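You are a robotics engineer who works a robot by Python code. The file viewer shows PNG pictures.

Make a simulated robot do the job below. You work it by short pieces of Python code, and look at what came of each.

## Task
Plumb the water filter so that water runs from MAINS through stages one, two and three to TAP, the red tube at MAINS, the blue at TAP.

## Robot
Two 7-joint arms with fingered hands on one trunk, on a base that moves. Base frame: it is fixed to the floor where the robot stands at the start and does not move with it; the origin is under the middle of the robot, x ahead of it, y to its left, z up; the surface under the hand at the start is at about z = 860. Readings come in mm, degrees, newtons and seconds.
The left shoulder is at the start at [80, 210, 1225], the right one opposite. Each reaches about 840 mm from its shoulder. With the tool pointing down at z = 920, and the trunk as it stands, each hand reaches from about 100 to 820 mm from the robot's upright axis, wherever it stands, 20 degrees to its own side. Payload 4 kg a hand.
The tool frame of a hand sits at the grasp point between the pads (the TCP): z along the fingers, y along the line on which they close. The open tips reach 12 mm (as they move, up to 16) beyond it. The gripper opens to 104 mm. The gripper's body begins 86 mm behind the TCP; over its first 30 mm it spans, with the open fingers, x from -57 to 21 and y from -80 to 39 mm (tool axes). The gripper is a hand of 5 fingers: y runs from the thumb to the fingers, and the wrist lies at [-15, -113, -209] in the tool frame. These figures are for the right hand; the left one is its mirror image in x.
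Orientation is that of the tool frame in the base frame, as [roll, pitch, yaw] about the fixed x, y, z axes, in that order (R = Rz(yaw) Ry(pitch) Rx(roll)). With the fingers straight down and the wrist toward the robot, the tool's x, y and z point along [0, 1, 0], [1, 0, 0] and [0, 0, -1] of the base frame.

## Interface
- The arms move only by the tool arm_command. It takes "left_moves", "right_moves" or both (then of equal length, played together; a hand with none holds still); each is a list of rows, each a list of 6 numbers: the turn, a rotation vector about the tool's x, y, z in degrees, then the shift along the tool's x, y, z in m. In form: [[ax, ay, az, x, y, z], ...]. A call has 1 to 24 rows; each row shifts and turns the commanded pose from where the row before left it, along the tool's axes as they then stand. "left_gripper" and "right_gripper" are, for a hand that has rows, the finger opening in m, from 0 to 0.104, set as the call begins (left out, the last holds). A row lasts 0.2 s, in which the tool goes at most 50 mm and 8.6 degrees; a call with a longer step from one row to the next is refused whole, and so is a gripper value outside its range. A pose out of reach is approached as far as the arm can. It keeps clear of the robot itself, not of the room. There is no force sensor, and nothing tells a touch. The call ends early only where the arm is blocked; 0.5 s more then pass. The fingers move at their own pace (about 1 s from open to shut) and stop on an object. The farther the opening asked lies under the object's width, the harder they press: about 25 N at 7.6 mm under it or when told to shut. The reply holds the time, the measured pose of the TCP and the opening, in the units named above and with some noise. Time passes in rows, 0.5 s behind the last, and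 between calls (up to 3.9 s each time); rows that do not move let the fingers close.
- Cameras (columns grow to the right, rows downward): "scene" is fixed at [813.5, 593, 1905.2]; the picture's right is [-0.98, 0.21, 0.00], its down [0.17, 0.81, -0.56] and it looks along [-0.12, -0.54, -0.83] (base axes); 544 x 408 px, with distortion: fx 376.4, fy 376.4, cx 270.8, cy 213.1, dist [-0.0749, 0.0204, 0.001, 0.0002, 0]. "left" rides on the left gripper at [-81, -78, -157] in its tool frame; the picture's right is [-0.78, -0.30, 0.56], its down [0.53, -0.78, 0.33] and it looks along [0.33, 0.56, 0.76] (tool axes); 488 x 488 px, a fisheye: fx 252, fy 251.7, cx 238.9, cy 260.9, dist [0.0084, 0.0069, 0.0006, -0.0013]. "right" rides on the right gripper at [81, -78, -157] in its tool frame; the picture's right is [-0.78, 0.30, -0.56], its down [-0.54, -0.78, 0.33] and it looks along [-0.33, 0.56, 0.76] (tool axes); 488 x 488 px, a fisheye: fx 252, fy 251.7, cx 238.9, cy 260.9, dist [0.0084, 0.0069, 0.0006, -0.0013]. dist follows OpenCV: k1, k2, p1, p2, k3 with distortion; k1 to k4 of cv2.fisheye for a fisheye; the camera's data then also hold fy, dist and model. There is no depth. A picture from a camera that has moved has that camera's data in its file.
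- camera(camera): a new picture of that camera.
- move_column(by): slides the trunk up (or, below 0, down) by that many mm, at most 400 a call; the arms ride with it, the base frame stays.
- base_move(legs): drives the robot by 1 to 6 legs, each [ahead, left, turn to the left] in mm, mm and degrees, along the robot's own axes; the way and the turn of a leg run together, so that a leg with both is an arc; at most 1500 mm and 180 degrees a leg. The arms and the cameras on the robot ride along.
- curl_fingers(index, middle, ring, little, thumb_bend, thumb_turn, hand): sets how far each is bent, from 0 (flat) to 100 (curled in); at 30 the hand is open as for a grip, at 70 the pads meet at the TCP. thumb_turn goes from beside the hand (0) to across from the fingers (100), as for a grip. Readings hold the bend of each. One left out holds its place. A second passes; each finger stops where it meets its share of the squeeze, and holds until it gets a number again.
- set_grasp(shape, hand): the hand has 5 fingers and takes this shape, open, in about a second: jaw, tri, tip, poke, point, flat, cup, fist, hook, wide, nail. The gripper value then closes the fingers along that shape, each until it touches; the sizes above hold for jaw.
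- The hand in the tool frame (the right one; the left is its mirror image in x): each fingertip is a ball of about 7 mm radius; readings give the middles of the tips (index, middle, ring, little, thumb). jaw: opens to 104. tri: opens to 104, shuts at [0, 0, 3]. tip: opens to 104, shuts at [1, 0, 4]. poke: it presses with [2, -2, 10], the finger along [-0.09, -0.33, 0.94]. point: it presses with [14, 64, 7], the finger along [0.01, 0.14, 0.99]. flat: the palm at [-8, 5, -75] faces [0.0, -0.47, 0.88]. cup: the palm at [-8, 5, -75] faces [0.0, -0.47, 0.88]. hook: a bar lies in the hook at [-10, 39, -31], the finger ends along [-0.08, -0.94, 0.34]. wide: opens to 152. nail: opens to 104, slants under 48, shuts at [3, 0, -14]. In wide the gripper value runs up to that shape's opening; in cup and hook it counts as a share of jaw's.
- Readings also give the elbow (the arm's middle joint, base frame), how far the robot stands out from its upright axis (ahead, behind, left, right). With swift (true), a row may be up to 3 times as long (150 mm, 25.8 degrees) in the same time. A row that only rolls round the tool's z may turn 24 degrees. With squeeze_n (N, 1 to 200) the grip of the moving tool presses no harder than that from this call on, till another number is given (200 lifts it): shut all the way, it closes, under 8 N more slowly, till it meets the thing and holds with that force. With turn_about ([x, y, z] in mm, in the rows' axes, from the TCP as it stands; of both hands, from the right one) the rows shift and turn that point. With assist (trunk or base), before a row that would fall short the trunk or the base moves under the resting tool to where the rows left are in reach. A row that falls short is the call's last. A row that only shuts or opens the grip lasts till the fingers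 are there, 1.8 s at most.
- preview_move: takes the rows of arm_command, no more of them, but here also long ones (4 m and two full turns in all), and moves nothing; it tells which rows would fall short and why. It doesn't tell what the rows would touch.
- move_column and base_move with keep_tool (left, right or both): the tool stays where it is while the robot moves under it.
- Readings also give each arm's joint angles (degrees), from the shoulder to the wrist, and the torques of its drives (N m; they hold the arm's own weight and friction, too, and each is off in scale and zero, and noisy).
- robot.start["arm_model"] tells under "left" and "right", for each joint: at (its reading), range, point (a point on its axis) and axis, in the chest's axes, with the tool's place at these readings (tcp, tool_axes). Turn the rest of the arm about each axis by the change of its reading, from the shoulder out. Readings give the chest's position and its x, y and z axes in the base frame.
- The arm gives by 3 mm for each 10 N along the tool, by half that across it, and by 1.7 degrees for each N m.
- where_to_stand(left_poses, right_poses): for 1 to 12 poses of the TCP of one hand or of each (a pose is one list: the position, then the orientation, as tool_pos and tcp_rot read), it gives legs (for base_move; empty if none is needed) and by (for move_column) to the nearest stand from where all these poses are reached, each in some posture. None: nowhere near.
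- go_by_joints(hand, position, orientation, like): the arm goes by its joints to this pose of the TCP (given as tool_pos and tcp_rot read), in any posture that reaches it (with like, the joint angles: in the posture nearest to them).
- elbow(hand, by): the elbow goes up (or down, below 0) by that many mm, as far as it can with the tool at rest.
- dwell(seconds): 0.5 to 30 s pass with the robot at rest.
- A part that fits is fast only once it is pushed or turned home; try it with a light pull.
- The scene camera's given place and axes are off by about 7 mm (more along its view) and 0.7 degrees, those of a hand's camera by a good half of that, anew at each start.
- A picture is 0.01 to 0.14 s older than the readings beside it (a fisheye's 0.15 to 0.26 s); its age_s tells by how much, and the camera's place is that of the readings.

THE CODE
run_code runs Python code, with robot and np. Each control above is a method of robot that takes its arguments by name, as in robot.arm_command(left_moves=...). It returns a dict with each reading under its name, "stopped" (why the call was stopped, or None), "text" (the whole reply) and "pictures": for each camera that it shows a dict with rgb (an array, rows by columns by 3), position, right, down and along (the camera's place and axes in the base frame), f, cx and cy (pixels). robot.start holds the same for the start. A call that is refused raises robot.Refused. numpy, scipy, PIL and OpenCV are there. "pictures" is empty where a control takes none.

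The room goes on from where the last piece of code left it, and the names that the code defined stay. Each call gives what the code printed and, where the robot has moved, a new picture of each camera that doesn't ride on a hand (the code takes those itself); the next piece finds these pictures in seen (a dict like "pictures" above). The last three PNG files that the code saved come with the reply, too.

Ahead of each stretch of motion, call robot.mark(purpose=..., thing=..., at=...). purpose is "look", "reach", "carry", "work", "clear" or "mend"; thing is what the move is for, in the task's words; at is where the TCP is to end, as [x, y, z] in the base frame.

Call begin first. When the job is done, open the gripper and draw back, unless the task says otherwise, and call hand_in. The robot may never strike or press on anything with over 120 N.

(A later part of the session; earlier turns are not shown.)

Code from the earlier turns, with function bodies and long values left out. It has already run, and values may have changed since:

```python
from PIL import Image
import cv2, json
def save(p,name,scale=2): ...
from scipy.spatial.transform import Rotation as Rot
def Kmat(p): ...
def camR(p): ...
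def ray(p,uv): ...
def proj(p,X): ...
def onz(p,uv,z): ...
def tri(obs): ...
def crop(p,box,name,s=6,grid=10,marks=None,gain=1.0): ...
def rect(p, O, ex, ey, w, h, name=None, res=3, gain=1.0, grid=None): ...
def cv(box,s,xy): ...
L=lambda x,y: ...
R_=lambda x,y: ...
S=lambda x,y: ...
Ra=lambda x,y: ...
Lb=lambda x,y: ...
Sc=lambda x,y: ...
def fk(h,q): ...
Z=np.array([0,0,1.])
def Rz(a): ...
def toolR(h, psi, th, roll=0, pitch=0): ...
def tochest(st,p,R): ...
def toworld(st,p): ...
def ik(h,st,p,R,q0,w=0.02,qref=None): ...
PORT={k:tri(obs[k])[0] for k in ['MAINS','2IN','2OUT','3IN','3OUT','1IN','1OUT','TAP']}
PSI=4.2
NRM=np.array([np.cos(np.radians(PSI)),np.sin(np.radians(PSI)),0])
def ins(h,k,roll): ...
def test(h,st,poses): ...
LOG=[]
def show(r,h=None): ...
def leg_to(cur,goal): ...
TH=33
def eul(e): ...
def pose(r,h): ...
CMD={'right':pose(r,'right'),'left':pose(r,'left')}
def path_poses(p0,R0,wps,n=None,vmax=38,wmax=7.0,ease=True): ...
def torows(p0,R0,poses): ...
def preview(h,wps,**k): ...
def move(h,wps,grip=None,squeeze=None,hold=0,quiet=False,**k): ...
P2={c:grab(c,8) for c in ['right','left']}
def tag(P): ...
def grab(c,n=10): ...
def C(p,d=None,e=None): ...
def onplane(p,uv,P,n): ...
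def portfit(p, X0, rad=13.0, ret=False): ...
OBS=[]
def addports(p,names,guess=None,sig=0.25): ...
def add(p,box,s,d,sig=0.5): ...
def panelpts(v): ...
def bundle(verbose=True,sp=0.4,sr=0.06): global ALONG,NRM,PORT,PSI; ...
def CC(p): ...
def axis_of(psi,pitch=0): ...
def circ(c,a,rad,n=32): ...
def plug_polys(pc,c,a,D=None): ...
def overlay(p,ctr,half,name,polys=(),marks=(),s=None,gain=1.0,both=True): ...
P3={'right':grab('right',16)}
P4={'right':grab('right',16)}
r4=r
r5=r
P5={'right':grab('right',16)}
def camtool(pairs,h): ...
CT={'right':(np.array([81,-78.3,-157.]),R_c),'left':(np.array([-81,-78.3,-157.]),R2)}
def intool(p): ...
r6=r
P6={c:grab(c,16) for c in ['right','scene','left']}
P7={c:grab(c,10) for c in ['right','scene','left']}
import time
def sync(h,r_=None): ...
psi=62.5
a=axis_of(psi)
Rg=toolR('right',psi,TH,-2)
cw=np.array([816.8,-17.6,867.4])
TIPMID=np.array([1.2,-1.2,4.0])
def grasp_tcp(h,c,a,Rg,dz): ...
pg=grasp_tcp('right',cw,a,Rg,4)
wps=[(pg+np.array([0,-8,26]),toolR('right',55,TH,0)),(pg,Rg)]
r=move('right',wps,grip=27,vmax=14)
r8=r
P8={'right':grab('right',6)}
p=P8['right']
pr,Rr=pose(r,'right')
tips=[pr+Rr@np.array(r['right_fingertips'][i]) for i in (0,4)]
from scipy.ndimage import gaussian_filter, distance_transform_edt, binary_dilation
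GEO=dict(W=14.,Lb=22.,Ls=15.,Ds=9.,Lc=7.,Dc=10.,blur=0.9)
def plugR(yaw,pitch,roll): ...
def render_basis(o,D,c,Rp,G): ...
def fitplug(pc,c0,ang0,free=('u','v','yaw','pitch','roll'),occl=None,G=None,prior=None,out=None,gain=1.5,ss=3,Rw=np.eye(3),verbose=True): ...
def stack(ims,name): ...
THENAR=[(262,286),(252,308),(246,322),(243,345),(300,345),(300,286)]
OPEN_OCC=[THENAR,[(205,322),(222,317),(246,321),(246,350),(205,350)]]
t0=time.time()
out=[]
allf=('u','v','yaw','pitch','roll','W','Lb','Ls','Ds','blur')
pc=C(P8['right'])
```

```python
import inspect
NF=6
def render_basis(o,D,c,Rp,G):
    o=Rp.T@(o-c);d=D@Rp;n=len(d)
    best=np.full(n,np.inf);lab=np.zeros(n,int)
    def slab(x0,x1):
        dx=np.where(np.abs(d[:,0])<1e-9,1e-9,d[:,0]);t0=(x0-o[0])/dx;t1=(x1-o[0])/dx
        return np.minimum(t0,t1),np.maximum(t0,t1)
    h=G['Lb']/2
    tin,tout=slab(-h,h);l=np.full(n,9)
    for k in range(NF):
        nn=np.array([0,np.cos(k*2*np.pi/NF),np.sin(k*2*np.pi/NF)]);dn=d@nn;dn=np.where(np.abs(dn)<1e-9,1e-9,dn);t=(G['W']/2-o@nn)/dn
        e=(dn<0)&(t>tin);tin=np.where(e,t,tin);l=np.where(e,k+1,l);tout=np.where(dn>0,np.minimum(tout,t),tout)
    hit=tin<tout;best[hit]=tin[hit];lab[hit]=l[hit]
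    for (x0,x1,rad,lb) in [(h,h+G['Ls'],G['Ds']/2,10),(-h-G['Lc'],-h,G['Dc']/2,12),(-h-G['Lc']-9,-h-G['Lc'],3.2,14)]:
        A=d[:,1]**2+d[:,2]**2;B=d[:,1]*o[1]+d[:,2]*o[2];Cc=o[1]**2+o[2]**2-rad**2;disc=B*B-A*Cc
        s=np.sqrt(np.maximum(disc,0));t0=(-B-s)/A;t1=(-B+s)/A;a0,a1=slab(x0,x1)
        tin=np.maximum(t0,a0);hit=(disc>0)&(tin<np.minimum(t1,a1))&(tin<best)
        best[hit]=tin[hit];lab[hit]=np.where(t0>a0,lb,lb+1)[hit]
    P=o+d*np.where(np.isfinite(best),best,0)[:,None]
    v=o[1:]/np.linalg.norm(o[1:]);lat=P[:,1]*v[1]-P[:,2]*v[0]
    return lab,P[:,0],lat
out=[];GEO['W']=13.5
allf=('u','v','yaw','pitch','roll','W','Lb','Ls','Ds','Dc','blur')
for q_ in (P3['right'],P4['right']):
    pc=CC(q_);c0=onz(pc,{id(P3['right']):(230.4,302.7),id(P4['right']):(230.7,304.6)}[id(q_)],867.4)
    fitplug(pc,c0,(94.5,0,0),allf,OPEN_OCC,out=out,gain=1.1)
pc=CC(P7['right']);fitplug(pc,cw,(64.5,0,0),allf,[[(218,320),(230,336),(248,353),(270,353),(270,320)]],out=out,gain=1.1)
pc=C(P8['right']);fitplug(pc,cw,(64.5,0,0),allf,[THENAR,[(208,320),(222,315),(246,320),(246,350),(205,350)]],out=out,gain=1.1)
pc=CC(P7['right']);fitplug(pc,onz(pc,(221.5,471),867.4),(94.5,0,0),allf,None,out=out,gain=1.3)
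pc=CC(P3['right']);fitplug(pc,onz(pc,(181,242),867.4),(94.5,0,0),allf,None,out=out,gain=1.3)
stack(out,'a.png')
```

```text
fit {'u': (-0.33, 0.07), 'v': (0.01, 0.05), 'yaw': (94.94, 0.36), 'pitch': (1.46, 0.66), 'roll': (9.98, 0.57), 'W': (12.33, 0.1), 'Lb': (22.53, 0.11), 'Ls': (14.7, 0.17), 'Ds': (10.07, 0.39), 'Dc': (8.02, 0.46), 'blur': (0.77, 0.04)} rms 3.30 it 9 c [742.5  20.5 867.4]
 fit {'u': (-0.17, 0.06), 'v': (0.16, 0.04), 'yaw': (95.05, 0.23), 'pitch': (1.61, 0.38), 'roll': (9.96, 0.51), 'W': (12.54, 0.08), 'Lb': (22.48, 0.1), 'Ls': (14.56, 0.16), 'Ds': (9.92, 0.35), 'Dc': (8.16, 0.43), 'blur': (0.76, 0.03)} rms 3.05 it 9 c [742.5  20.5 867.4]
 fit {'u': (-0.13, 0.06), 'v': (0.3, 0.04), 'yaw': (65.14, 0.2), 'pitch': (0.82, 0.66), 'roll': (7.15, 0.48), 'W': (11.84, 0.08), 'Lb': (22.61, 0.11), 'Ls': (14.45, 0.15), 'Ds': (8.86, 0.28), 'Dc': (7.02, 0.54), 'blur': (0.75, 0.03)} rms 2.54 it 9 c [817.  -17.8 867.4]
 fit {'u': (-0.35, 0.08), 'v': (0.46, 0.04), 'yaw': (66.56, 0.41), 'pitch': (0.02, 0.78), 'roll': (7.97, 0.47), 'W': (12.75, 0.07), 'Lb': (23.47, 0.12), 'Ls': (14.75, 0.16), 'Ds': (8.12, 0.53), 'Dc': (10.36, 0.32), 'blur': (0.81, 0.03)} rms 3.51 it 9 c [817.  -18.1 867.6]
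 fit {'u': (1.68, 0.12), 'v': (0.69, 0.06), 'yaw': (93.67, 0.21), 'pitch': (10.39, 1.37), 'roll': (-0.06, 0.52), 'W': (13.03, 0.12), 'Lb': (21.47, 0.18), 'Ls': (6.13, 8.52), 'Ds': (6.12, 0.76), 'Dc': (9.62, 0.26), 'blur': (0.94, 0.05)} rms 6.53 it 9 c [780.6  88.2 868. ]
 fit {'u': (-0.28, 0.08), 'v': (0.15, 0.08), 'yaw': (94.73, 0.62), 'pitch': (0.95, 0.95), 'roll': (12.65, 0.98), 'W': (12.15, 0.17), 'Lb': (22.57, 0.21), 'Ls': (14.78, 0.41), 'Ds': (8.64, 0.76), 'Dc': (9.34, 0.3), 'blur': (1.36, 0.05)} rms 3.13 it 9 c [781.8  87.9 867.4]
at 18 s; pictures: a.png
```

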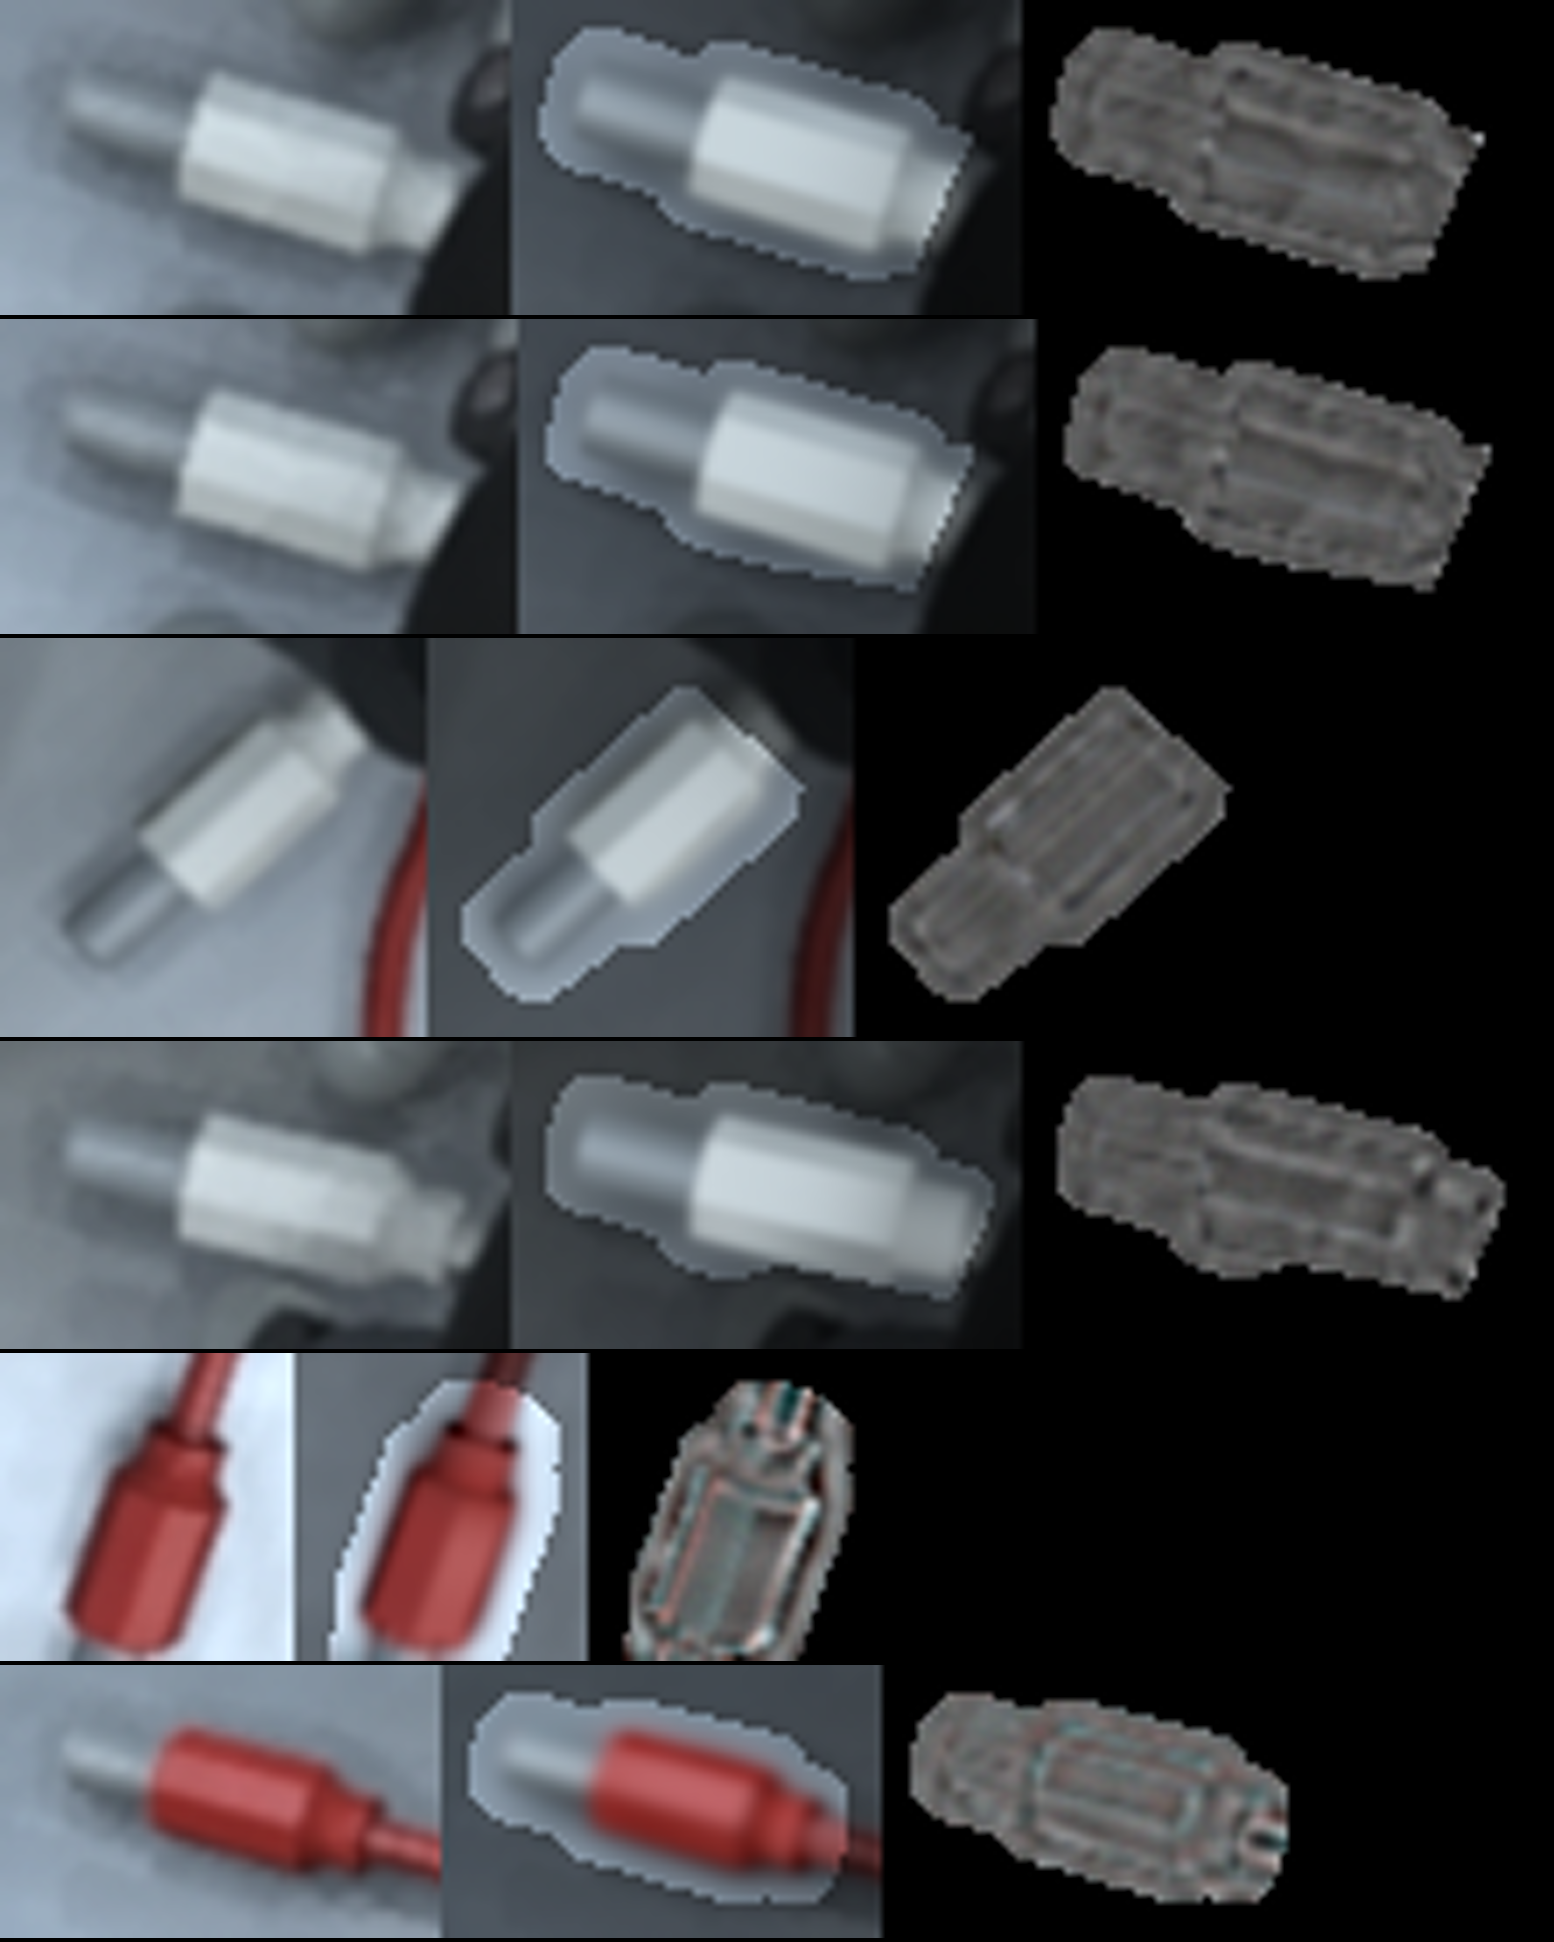

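```python
NF=8;GEO=dict(W=14.,Lb=22.,Ls=15.,Ds=9.,Lc=8.5,Dc=10.,Lt=3.,blur=0.86)
def render_basis(o,D,c,Rp,G):
    o=Rp.T@(o-c);d=D@Rp;n=len(d)
    best=np.full(n,np.inf);lab=np.zeros(n,int)
    def slab(x0,x1):
        dx=np.where(np.abs(d[:,0])<1e-9,1e-9,d[:,0]);t0=(x0-o[0])/dx;t1=(x1-o[0])/dx
        return np.minimum(t0,t1),np.maximum(t0,t1)
    h=G['Lb']/2
    tin,tout=slab(-h-G['Lt'],h);l=np.full(n,11)
    sl=(G['W']-G['Dc']*.95)/2/G['Lt']
    for k in range(NF):
        for tp in (0,1):
            nn=np.array([-sl*tp,np.cos(k*2*np.pi/NF),np.sin(k*2*np.pi/NF)]);dn=d@nn;dn=np.where(np.abs(dn)<1e-9,1e-9,dn);t=(G['W']/2+sl*h*tp-o@nn)/dn
            e=(dn<0)&(t>tin);tin=np.where(e,t,tin);l=np.where(e,9 if tp else k+1,l);tout=np.where(dn>0,np.minimum(tout,t),tout)
    hit=tin<tout;best[hit]=tin[hit];lab[hit]=l[hit]
    for (x0,x1,rad,lb) in [(h,h+G['Ls'],G['Ds']/2,10),(-h-G['Lc'],-h,G['Dc']/2,12),(-h-G['Lc']-9,-h-G['Lc'],2.8,14)]:
        A=d[:,1]**2+d[:,2]**2;B=d[:,1]*o[1]+d[:,2]*o[2];Cc=o[1]**2+o[2]**2-rad**2;disc=B*B-A*Cc
        s=np.sqrt(np.maximum(disc,0));t0=(-B-s)/A;t1=(-B+s)/A;a0,a1=slab(x0,x1)
        tin=np.maximum(t0,a0);hit=(disc>0)&(tin<np.minimum(t1,a1))&(tin<best)
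        best[hit]=tin[hit];lab[hit]=np.where(t0>a0,lb,lb+1)[hit]
    P=o+d*np.where(np.isfinite(best),best,0)[:,None]
    v=o[1:]/np.linalg.norm(o[1:]);lat=P[:,1]*v[1]-P[:,2]*v[0]
    return lab,P[:,0],lat
p=P8['right']
addports(p,['MAINS','2IN','3IN','3OUT','1IN','1OUT'])
add(p,(0,0),2,{'cTLf':(155,373),'cTLb':(203,255),'cBLf':(250,558)},0.8)
bundle(1,sp=0.7,sr=0.12)
def toolpose(p):
    # tool pose that goes with the refined camera pose
    t,R=CT[p['cam']];pt=intool(p);pc=CC(p)
    Rt=camR(pc)@camR(pt).T;return pc['position']-Rt@pt['position'],Rt
pc=CC(p);pT,RT=toolpose(p);print('tool',pT,pose(r8,'right')[0])
out=[]
c,Rp,s=fitplug(pc,onz(pc,(224.7,305.3),867.4),(65,0,22),occl=[THENAR,[(208,320),(222,315),(246,320),(246,350),(205,350)]],out=out,gain=1.1)
a=axis_of(65);Rg=toolR('right',65,TH,-2)
pg=grasp_tcp('right',c,a,Rg,0);print(pg)
d=pg-pT;d[2]=868.6-(pT[2]+pose(r8,'right')[0][2])/2;print(d)
p0,R0=CMD['right']
r=move('right',[(p0+d*[1,1,.4],Rg),(p0+d,Rg)],n=2)
print(r['right_joint torques'])
r=move('right',[],grip=0,squeeze=12,hold=4);r9=r
print(r['right_joint torques'],r['right_bend'])
P9={'right':grab('right',4)};p=P9['right'];pc=C(p)
overlay(pc,(228,302),40,'a.png',plug_polys(pc,c,a),gain=1.2)
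```

```text
MAINS [150.81, 238.36] [-0.59, 1.34]
2IN [259.28, 221.03] [-0.3, 1.27]
3IN [381.38, 206.82] [-0.29, 0.9]
3OUT [413.27, 204.15] [-0.36, 0.85]
1IN [446.12, 201.69] [-0.37, 0.61]
1OUT [463.36, 200.66] [-0.45, 0.55]
cost 68.45854517763138 n 179
scene [2.29, -0.99, -2.0, -0.2, -0.07, -0.28] [3.81, 3.6, 4.25, 0.17, 0.19, 0.21]
left [1.96, -1.52, 1.3, 0.15, 0.19, 0.22] [1.56, 1.62, 2.02, 0.17, 0.17, 0.14]
right [3.09, 0.5, -4.93, -0.28, 0.23, -0.05] [0.52, 0.83, 1.45, 0.11, 0.09, 0.11]
panel [860.45, 33.69, 910.42, 4.35, 87.01, 55.95, 78.93] [0.8, 0.6, 1.7, 0.14, 0.26, 0.18, 0.24]
right [ 731.3   -0.4 1048.8] [0.36, -0.15, 0.35, -0.04, -0.07, -0.04] rms 0.23 worst cTLf 0.62
tool [814.4 -23.2 876. ] [816.  -23.  875.6]
 fit {'u': (0.09, 0.04), 'v': (0.35, 0.04), 'yaw': (65.09, 0.22), 'pitch': (-0.78, 0.36), 'roll': (21.83, 0.44)} rms 3.45 it 9 c [818.2 -18.  867.6]
[817.4 -22.2 870.3]
[ 3.   0.9 -7.2]
t 19.0 pos [818.7 -24.8 872.4] err [-0.1 -3.9  5.5] roterr [0.49, 0.32, -0.08] open 26.6
 tips [0.7, 20.1, 4.4] [1.7, -22.1, 2.6] q [46.9, 36.7, -54.3, 75.6, 24.0, -48.6, 53.4] elbow [375.3, -175.1, 978.3] chest [136.1, 130.7, 1225.8]
[-2.42, 6.75, 0.26, 2.24, -0.19, -0.12, -0.38]
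t 21.1 pos [818.3 -21.9 871.4] err [-0.5 -1.   4.5] roterr [0.17, -0.18, 0.14] open 11.9
 tips [1.4, 9.9, 3.9] [3.4, -14.3, 3.3] q [46.9, 36.4, -54.5, 75.7, 23.3, -48.1, 53.4] elbow [370.9, -174.1, 977.3] chest [137.5, 131.3, 1225.1]
[-0.03, 8.09, 1.07, 2.88, -0.68, 0.17, -0.33] [68.0, 100.0, 100.0, 100.0, 65.0, 100.0]
at 21 s; pictures: scene, a.png
```

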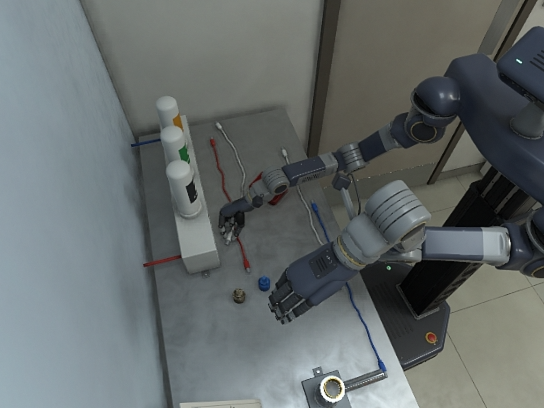

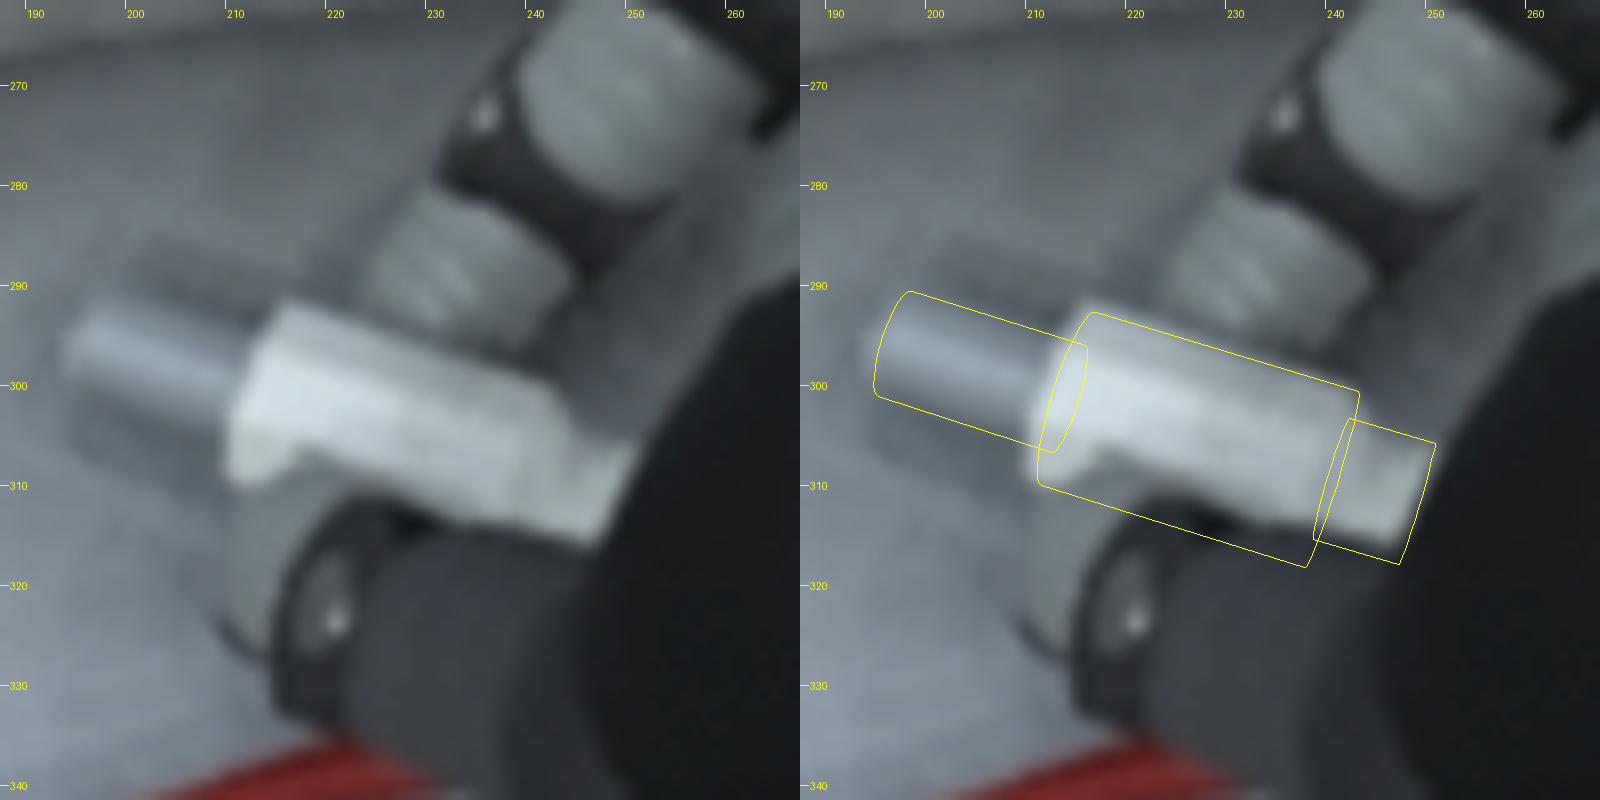

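```python
def ballpoly(pt,c,rad=7):
    v=c-pt['position'];v/=np.linalg.norm(v);return proj(pt,circ(c,v,rad))
ims=[]
P9b={'right':grab('right',8)}
for nm,p,r_ in (('P8',P8['right'],r8),('P5',P5['right'],r5),('P6',P6['right'],r6),('P9',P9b['right'],r9)):
    pt=intool(p);tp=[np.array(r_['right_fingertips'][i]) for i in (0,4)]
    overlay(p,(226,306),32,'t.png',[ballpoly(pt,t) for t in tp],proj(pt,tp),s=11,gain={'P6':1.9}.get(nm,1.25),both=False)
    ims.append(np.array(Image.open('t.png')))
Image.fromarray(np.vstack([np.hstack(ims[:2]),np.hstack(ims[2:])])).save('a.png')
out=[]
for p,r_,uv,oc in ((P5['right'],r5,(229.9,307),[(200,316),(214,313),(220,309),(236,312),(250,316),(250,350),(200,350)]),(P6['right'],r6,(229.9,307),[(200,316),(214,311),(219,307),(236,310),(250,315),(250,350),(200,350)]),(P9b['right'],r9,(226.5,305),[(200,316),(212,311),(217,304),(236,311),(250,315),(250,350),(200,350)])):
    pt=intool(p);d=ray(pt,uv);c0=pt['position']+d*(4.5-pt['position'][2])/d[2]
    Rw=toolR('right',0,TH).T
    c,Rp,s=fitplug(pt,c0,(0,0,22),('u','v','w','yaw','pitch','roll'),occl=[[(260,286),(250,308),(246,322),(243,345),(300,345),(300,286)],oc],out=out,gain=1.2,Rw=Rw)
    tp=np.array([r_['right_fingertips'][i] for i in (0,4)]);print((tp-c)@Rw)
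stack(out,'b.png')
```

```text
fit {'u': (0.38, 0.08), 'v': (0.28, 0.06), 'w': (1.04, 0.69), 'yaw': (4.0, 0.39), 'pitch': (3.93, 0.82), 'roll': (23.47, 0.86)} rms 3.09 it 9 c [-1.5 -0.9  5.4]
[[  3.5 -10.6   3.3]
 [  1.6  13.6   3.8]]
 fit {'u': (2.09, 0.19), 'v': (0.9, 0.15), 'w': (26.04, 1.39), 'yaw': (5.97, 0.69), 'pitch': (10.15, 1.22), 'roll': (23.33, 1.58)} rms 3.02 it 9 c [-9.9  9.4 26.7]
[[-1.6 -0.5 24.6]
 [-2.9 23.9 26.2]]
 fit {'u': (0.09, 0.05), 'v': (0.37, 0.06), 'w': (1.77, 0.57), 'yaw': (-1.64, 0.26), 'pitch': (-0.83, 0.55), 'roll': (25.68, 0.67)} rms 2.90 it 9 c [ 1.4 -0.5  5.9]
[[ -1.1 -10.4   1.7]
 [  0.3  13.8   3.3]]
at 21 s; pictures: t.png, a.png, b.png
```

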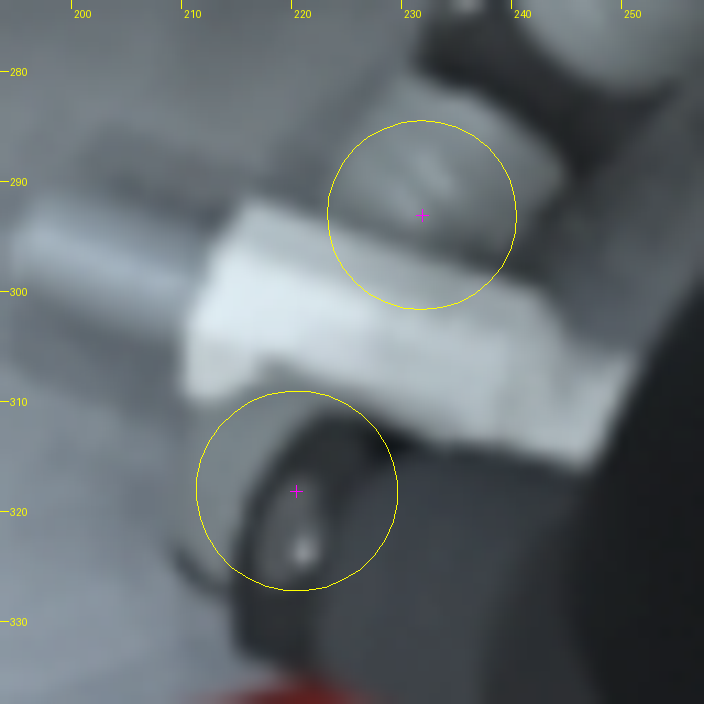

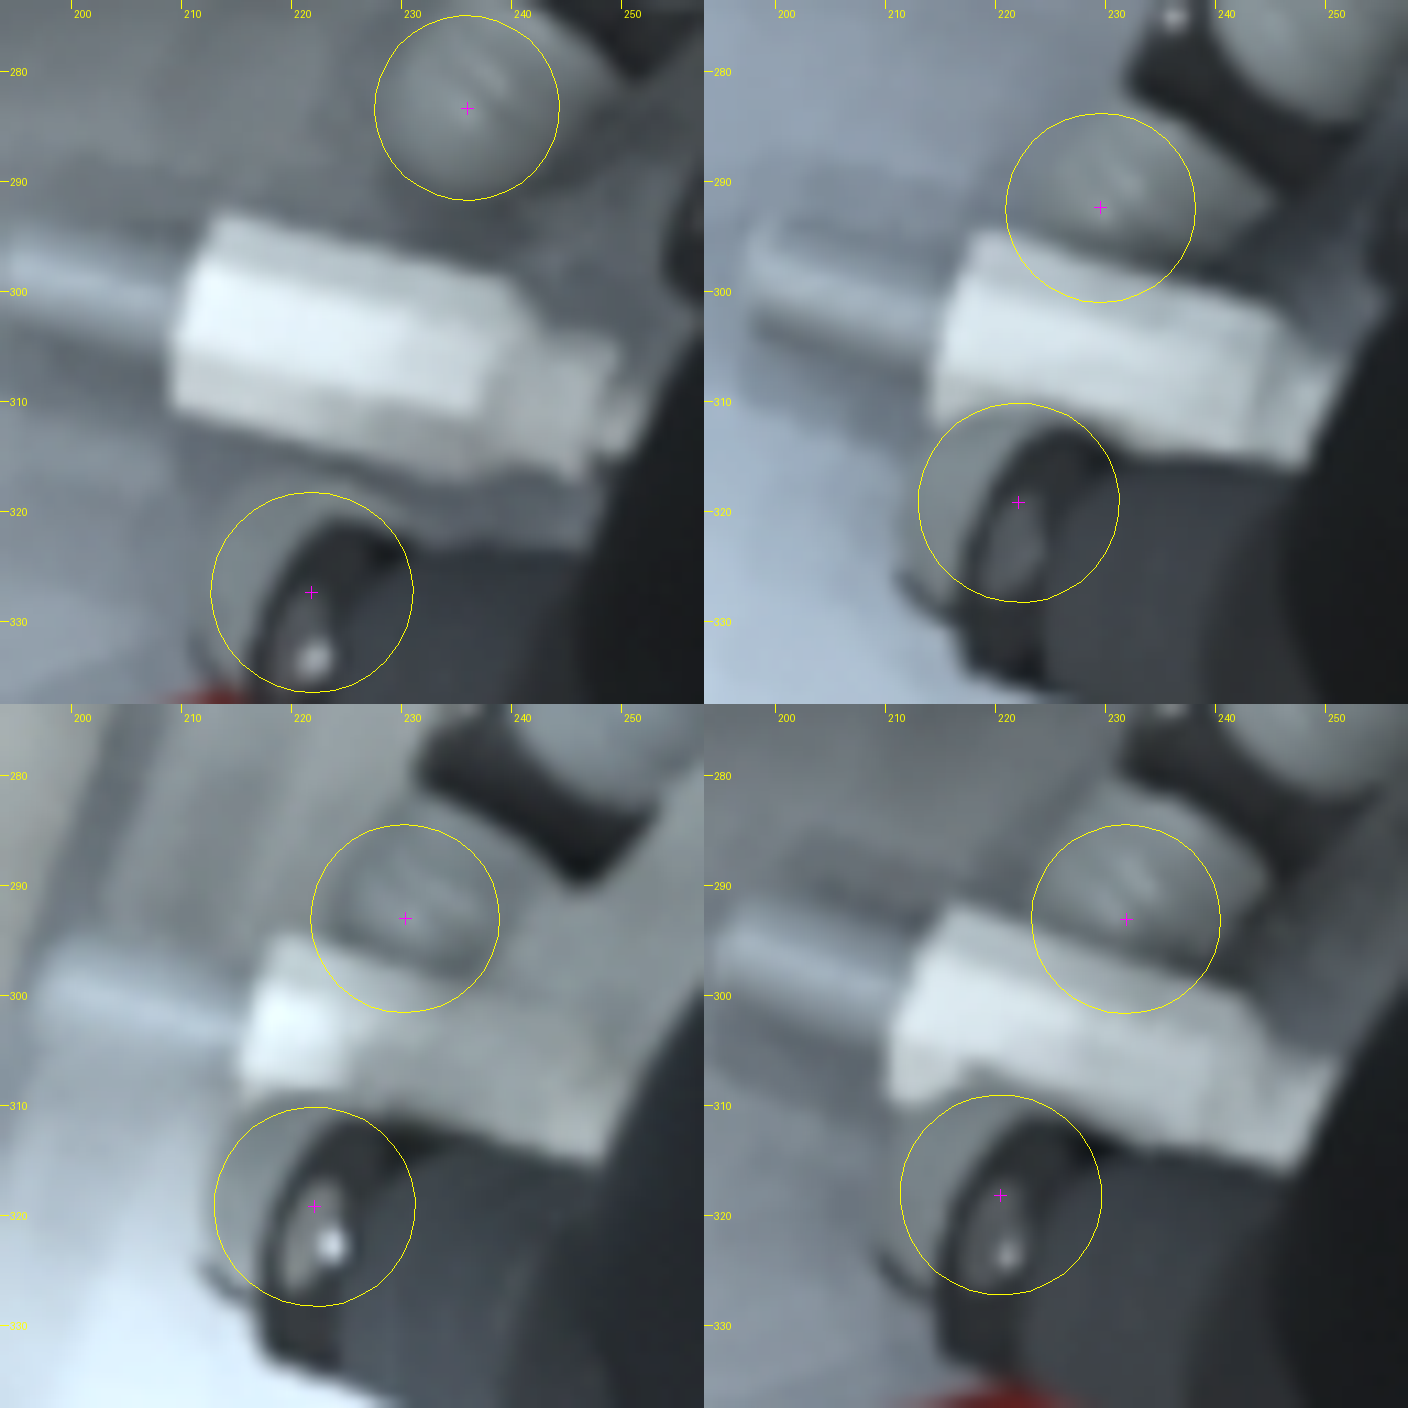

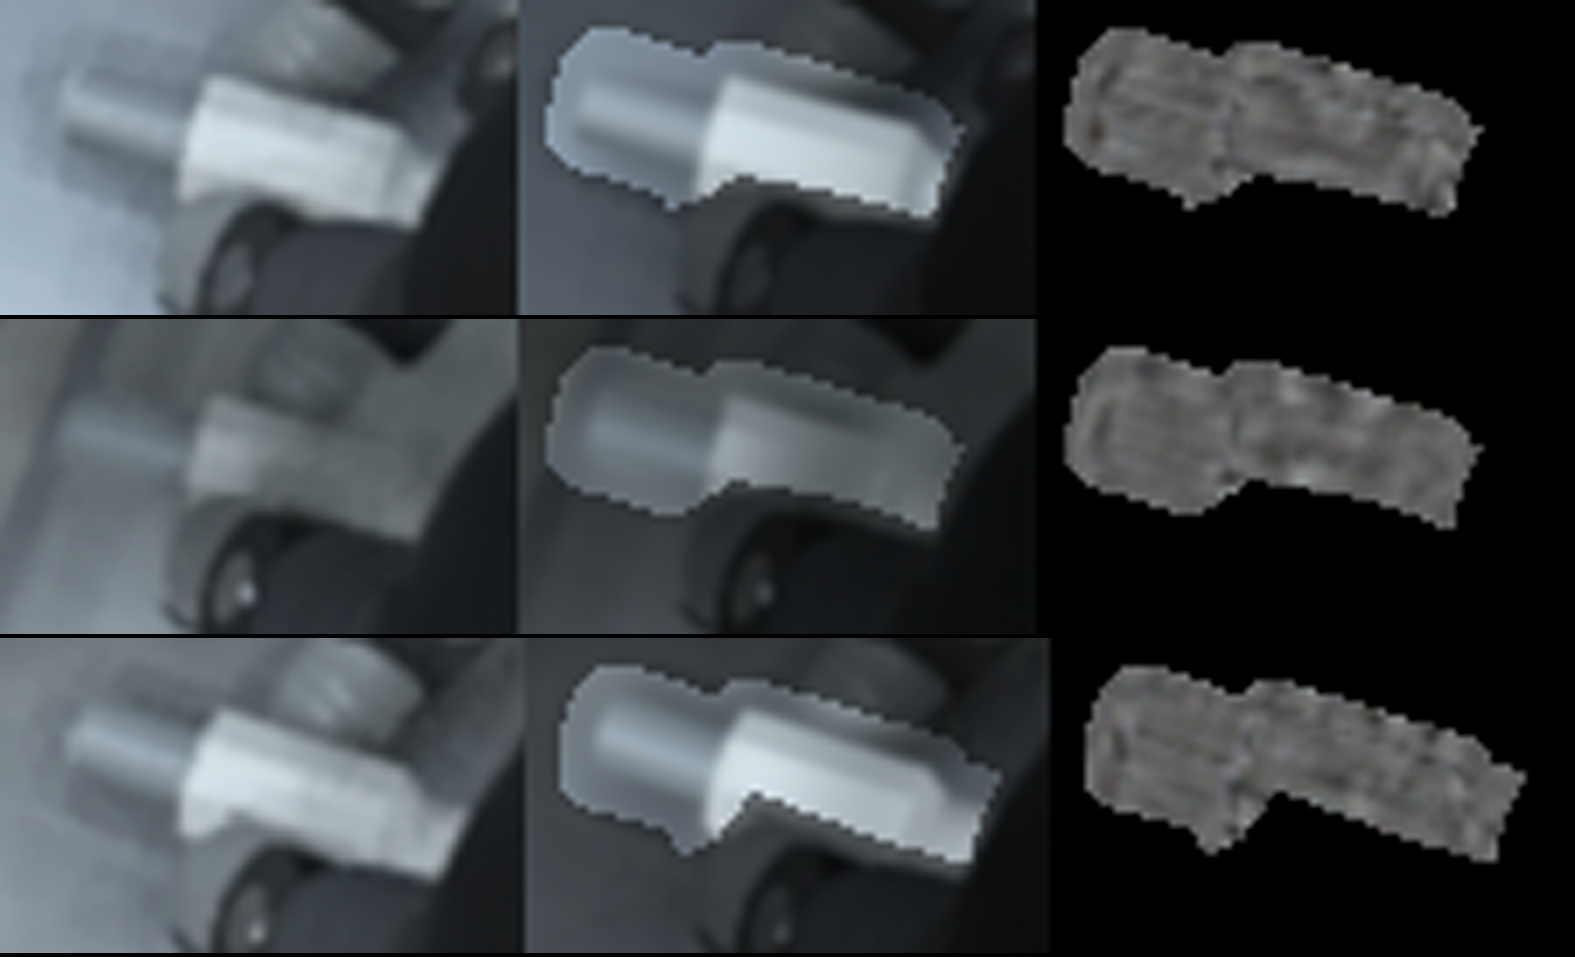

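```python
OBS=[o for o in OBS if not (o[1] in('w1L','redL') and o[0]['cam']=='right' and any(o[0] is v for v in (P2['right'],P3['right'],P7['right'])))]
OBS=[(o[0],o[1],o[2],0.8) if o[1] in ('w1L','redL','redR','w1R') else o for o in OBS]
addports(P9b['right'],['MAINS','2IN','3IN','3OUT','1IN','1OUT'])
bundle(0,sp=0.7,sr=0.12)
out=[]
def addplug(p,name,c0,yaw,occl=None,sig=0.2,free=('u','v','yaw','roll','w')):
    pc=CC(p);c,Rp,s=fitplug(pc,c0,(yaw,0,22),free,occl=occl,out=out,gain=1.1)
    OBS.append((p,name,proj(pc,c),sig));return c
w1=np.array([741.5,20.5,869.]);w1b=np.array([817.2,-18,869.]);rl=np.array([780.8,87.7,869.])
addplug(P2['right'],'w1L',w1,94.6,[[(205,335),(210,324),(218,321),(250,326),(250,350),(205,350)]])
addplug(P3['right'],'w1L',w1,94.6,OPEN_OCC);addplug(P4['right'],'w1L',w1,94.6,OPEN_OCC)
addplug(P7['right'],'w1Lb',w1b,65,[[(218,320),(230,336),(248,353),(270,353),(270,320)]])
addplug(P8['right'],'w1Lb',w1b,65,[THENAR,[(208,320),(222,315),(246,320),(246,350),(205,350)]])
for p in (P2['right'],P3['right'],P4['right'],P7['right'],P8['right'],P9b['right']): addplug(p,'redL',rl,94.6)
stack(out,'a.png')
bundle(2,sp=0.7,sr=0.12)
for p,r_ in ((P4['right'],r4),(P5['right'],r5),(P8['right'],r8),(P9b['right'],r9)): print(toolpose(p)[0],pose(r_,'right')[0])
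```

```text
MAINS [153.27, 235.16] [-0.76, 0.8]
2IN [265.23, 221.11] [-0.56, 0.88]
3IN [391.25, 210.94] [-0.03, 0.74]
3OUT [423.77, 209.35] [0.07, 0.7]
1IN [456.91, 208.15] [0.08, 0.61]
1OUT [474.28, 207.73] [0.12, 0.57]
 fit {'u': (-0.2, 0.05), 'v': (-0.49, 0.05), 'yaw': (94.39, 0.27), 'roll': (23.21, 0.41), 'w': (3.33, 0.36)} rms 2.44 it 9 c [742.1  21.  865.7]
 fit {'u': (-0.21, 0.04), 'v': (0.04, 0.03), 'yaw': (94.19, 0.18), 'roll': (24.42, 0.34), 'w': (-0.44, 0.41)} rms 3.08 it 9 c [741.4  20.2 869.4]
 fit {'u': (-0.21, 0.04), 'v': (0.1, 0.04), 'yaw': (94.79, 0.18), 'roll': (23.98, 0.38), 'w': (-0.03, 0.45)} rms 3.16 it 9 c [741.6  20.3 869. ]
 fit {'u': (0.32, 0.04), 'v': (-0.49, 0.05), 'yaw': (64.69, 0.19), 'roll': (27.4, 0.46), 'w': (1.2, 0.5)} rms 3.01 it 9 c [817.  -17.6 867.8]
 fit {'u': (0.13, 0.03), 'v': (-0.14, 0.03), 'yaw': (65.33, 0.15), 'roll': (22.25, 0.31), 'w': (-3.84, 0.4)} rms 2.97 it 9 c [815.5 -17.5 872.4]
 fit {'u': (-0.57, 0.06), 'v': (-0.5, 0.07), 'yaw': (94.12, 0.22), 'roll': (21.37, 0.68), 'w': (6.35, 0.69)} rms 3.22 it 9 c [783.1  89.9 863.4]
 fit {'u': (-0.46, 0.04), 'v': (-0.28, 0.05), 'yaw': (93.95, 0.19), 'roll': (21.85, 0.5), 'w': (3.99, 0.62)} rms 3.25 it 9 c [782.7  88.9 865.6]
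 fit {'u': (-0.5, 0.05), 'v': (-0.44, 0.05), 'yaw': (94.17, 0.17), 'roll': (23.89, 0.47), 'w': (4.93, 0.52)} rms 3.28 it 9 c [783.   89.2 864.8]
 fit {'u': (0.31, 0.05), 'v': (-0.34, 0.03), 'yaw': (94.52, 0.12), 'roll': (22.71, 0.62), 'w': (1.64, 0.61)} rms 4.42 it 9 c [780.3  88.6 867.6]
 fit {'u': (0.15, 0.03), 'v': (-0.26, 0.03), 'yaw': (94.75, 0.11), 'roll': (23.75, 0.33), 'w': (3.18, 0.32)} rms 3.92 it 9 c [781.3  89.2 866.2]
 fit {'u': (-0.01, 0.03), 'v': (-0.39, 0.03), 'yaw': (94.9, 0.1), 'roll': (21.48, 0.33), 'w': (2.64, 0.29)} rms 3.91 it 7 c [781.1  88.9 866.6]
cost 73.05251276138083 n 200
scene [2.26, -0.52, -1.63, -0.17, -0.08, -0.37] [3.84, 3.69, 4.58, 0.18, 0.19, 0.22]
left [2.27, -1.3, 1.43, 0.13, 0.16, 0.19] [1.58, 1.62, 2.06, 0.17, 0.17, 0.14]
right [2.98, 0.97, -4.23, -0.19, 0.21, -0.08] [0.5, 0.82, 1.43, 0.1, 0.08, 0.11]
panel [860.53, 33.9, 909.93, 4.4, 86.95, 55.95, 78.91] [0.77, 0.58, 1.65, 0.13, 0.25, 0.17, 0.24]
cBLf [860.2  71.9 860.1] [1.  0.8 2. ]
cTLb [956.4  80.2 968.5] [1.3 0.8 1.7]
cTLf [858.7  72.  968.7] [0.9 0.7 1.6]
cTRb [1000.5 -496.2  968.7] [4.2 3.  3.8]
cTRf [ 901.9 -498.1  971.6] [1.7 1.9 2.2]
pipeR [1079.3   50.7  910. ] [1.9 1.1 2.4]
redL [780.7  87.6 868.6] [0.7 0.7 1.8]
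redR [ 822.2 -444.   870.5] [1.7 2.4 2.8]
w1L [740.4  20.  871.6] [0.9 0.6 2.3]
w1Lb [817.1 -17.7 869.2] [0.7 0.5 1.9]
w1R [ 779.9 -510.   873.6] [3.3 3.6 5.3]
left [ 516.5   42.7 1425.8] [0.15, -0.14, -0.12, -0.01, -0.01, 0.0] rms 0.26 worst w1L 0.83
right [ 406.6 -258.1 1392.9] [-0.3, -0.26, -0.1, -0.05, 0.08, -0.04] rms 0.21 worst cBLf 0.67
right [ 580.3  -53.8 1391.8] [0.13, 0.21, -0.03, 0.01, -0.01, 0.07] rms 0.21 worst redL 0.59
left [ 637.8  261.8 1424.7] [-0.09, -0.07, 0.02, -0.01, 0.02, -0.05] rms 0.23 worst cBLf 0.49
right [ 665.6  -32.6 1101. ] [0.72, 0.29, -0.71, 0.06, 0.06, -0.02] rms 0.39 worst cBLf 1.15
scene [ 813.5  593.  1905.2] [-0.0, 0.0, 0.0, 0.0, 0.0, 0.0] rms 0.4 worst cBLf 0.79
right [ 663.6   -4.3 1049.5] [-0.33, -0.42, 0.15, -0.05, 0.04, 0.01] rms 0.26 worst cTLf 0.63
right [ 804.6  -10.2 1096.7] [-0.14, 0.69, 0.0, 0.07, 0.01, -0.07] rms 0.39 worst cTLf 1.17
right [ 664.9   -3.4 1048.1] [-0.51, -0.59, -0.12, -0.04, 0.07, -0.03] rms 0.1 worst MAINS 0.21
right [ 665.4   -5.7 1047.6] [-0.4, 0.75, 0.72, 0.02, -0.05, 0.05] rms 0.09 worst MAINS 0.18
right [ 731.3   -0.4 1048.8] [0.25, -0.05, 0.2, -0.05, -0.1, -0.04] rms 0.23 worst cBLf 0.58
right [ 733.2   -2.8 1043.5] [0.57, -0.43, -0.03, -0.03, -0.05, 0.02] rms 0.04 worst 2IN 0.06
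[741.3  19.4 872.3] [741.2  18.6 871.2]
[741.7  18.9 872.6] [741.5  18.8 870.8]
[814.4 -23.1 875.9] [816.  -23.  875.6]
[818.6 -22.  870.9] [818.3 -21.9 871.4]
at 21 s; pictures: none, as the robot has not moved
```

```python
ZPLUG=869.2
RW={h:toolR(h,0,TH).T for h in ('right','left')}
OCC={'right':[[(260,286),(250,308),(246,322),(243,345),(300,345),(300,286)],[(200,316),(212,311),(217,304),(236,311),(250,315),(250,350),(200,350)]]}
def inhand_on_table(p,uv,yaw0=0,out=None):
    h=p['cam'];pT,RT=toolpose(p);pt=intool(p)
    c0=RT.T@(onz(CC(p),uv,ZPLUG)-pT)
    c,Rp,s=fitplug(pt,c0,(yaw0,0,24),('u','v','yaw','pitch','roll'),occl=OCC[h],out=out,gain=1.2,Rw=RW[h],prior={'pitch':1.5})
    return c,Rp,s
out=[]
c_t,Rp_t,s_t=inhand_on_table(P9b['right'],(226.5,305.3),-1.5,out)
print(c_t,np.array([r9['right_fingertips'][i] for i in (0,4)]))
Ri=toolR('right',PSI+1.0,TH,8)
tip_t=c_t+26*Rp_t[:,0]
pi_=PORT['2IN']-8*NRM-Ri@tip_t
off=np.array([0.2,-1.2,1.5])   # tool minus command, in free air
p0,R0=CMD['right']
wps=[(p0+np.array([0,-3,22]),toolR('right',60,TH,-1)),(pi_-off,Ri)]
robot.mark(purpose='carry',thing='white tube end to stage 2 IN',at=(pi_+23*NRM).tolist())
r=move('right',wps,vmax=20,wmax=7.8,squeeze=7,grip=0);r10=r
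P10={'right':grab('right',2)};p=P10['right'];pc=C(p);pt=intool(p)
overlay(p,(213,300),42,'a.png',plug_polys(pt,c_t,Rp_t[:,0])+[ballpoly(pt,np.array(r['right_fingertips'][i])) for i in (0,4)],[proj(pc,PORT['2IN'])],gain=1.9)
```

```text
fit {'u': (-0.14, 0.05), 'v': (0.39, 0.05), 'yaw': (-2.65, 0.28), 'pitch': (-3.05, 0.56), 'roll': (26.52, 0.66)} rms 3.00 it 9 c [ 2.4 -1.9  3.3]
[ 2.4 -1.9  3.3] [[  1.4   9.9   3.9]
 [  3.4 -14.3   3.3]]
t 23.8 pos [830.7 -57.  911.2] err [ 1.2 -0.9  0. ] roterr [-0.01, 0.14, -0.14] open 0.0
 tips [2.0, 4.2, 4.1] [-0.2, -6.6, 4.2] q [22.4, 45.1, -41.3, 69.6, -10.0, -88.8, 120.4] elbow [441.4, -118.6, 1001.3] chest [138.8, 131.6, 1225.0]
at 24 s; pictures: scene, a.png
```

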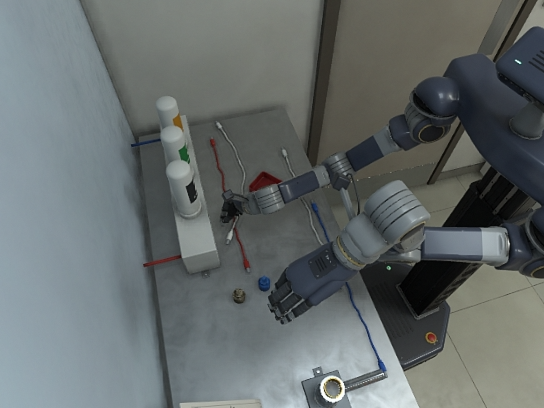

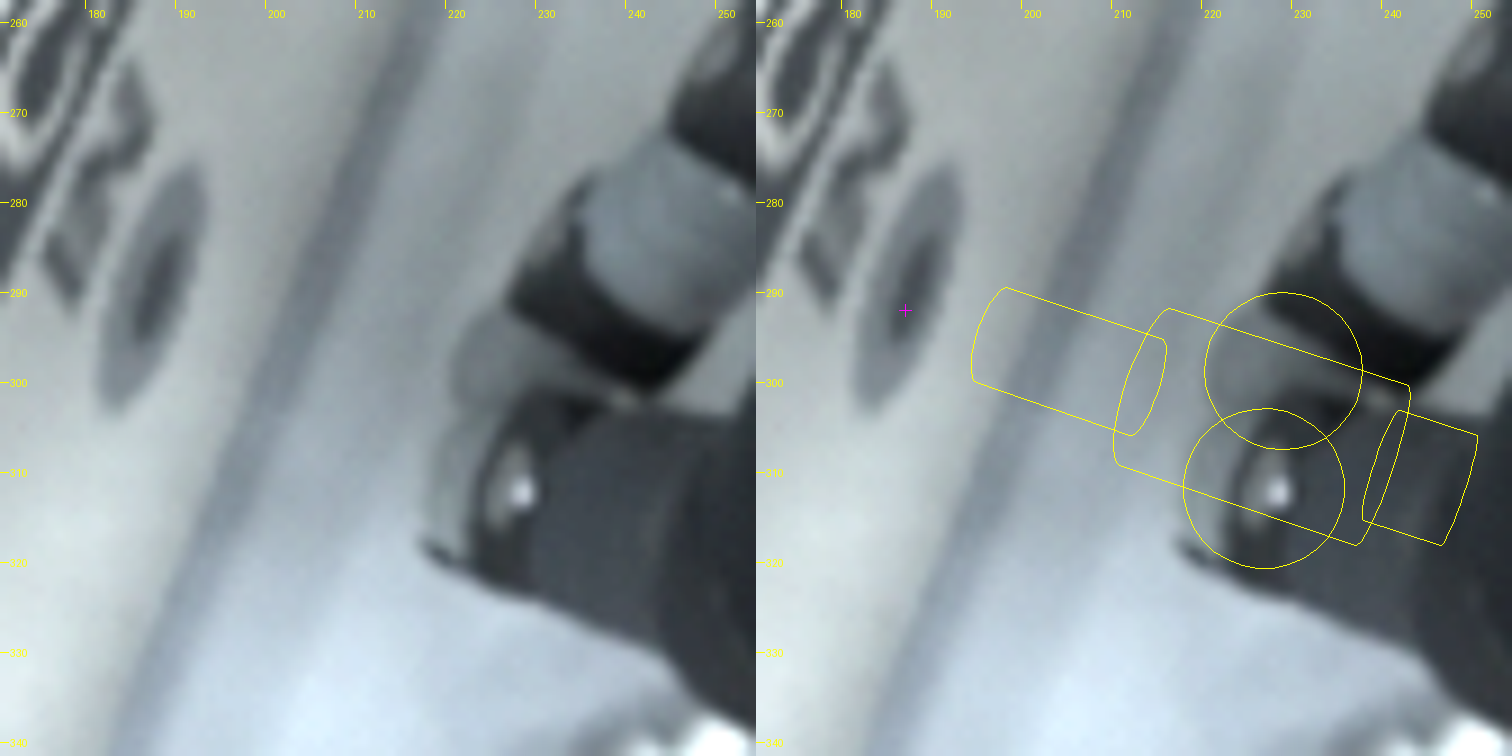

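```python
P10={c:grab(c,8) for c in ['right','scene']};p=P10['right']
save(p,'b.png')
addports(p,['MAINS','2IN','2OUT','3IN','3OUT'],sig=0.35);bundle(1,sp=0.7,sr=0.12)
pc=CC(p);out=[]
overlay(pc,proj(pc,w1b),40,'a.png',plug_polys(pc,np.array([817.1,-17.7,869.2]),axis_of(65)),gain=1.2)
print(r10['right_bend'],r10['right_fingertips'])
```

```text
MAINS [146.8, 390.97] [1.06, -1.79]
2IN [188.14, 289.53] [1.15, -2.4]
2OUT [212.76, 234.46] [0.94, -1.76]
3IN [240.21, 176.09] [0.6, -1.35]
3OUT [254.83, 146.2] [0.52, -1.55]
cost 78.80066636178941 n 210
scene [2.28, -0.66, -1.6, -0.15, -0.07, -0.36] [3.84, 3.69, 4.58, 0.18, 0.19, 0.22]
left [2.29, -1.3, 0.94, 0.13, 0.18, 0.2] [1.58, 1.62, 2.03, 0.17, 0.17, 0.14]
right [3.14, 1.04, -4.79, -0.21, 0.23, -0.06] [0.46, 0.8, 1.35, 0.1, 0.08, 0.1]
panel [860.12, 33.56, 910.4, 4.39, 86.96, 55.94, 78.91] [0.67, 0.52, 1.59, 0.13, 0.24, 0.17, 0.23]
right [ 807.5   -7.3 1096.9] [0.06, 0.84, -0.32, 0.1, 0.01, -0.02] rms 0.16 worst 2IN 0.36
[69.0, 98.0, 99.0, 100.0, 70.0, 100.0] [[2.0, 4.2, 4.1], [-8.1, -2.6, -54.2], [-24.7, -5.5, -61.6], [-37.1, -7.5, -66.8], [-0.2, -6.6, 4.2]]
at 27 s; pictures: b.png, a.png
```

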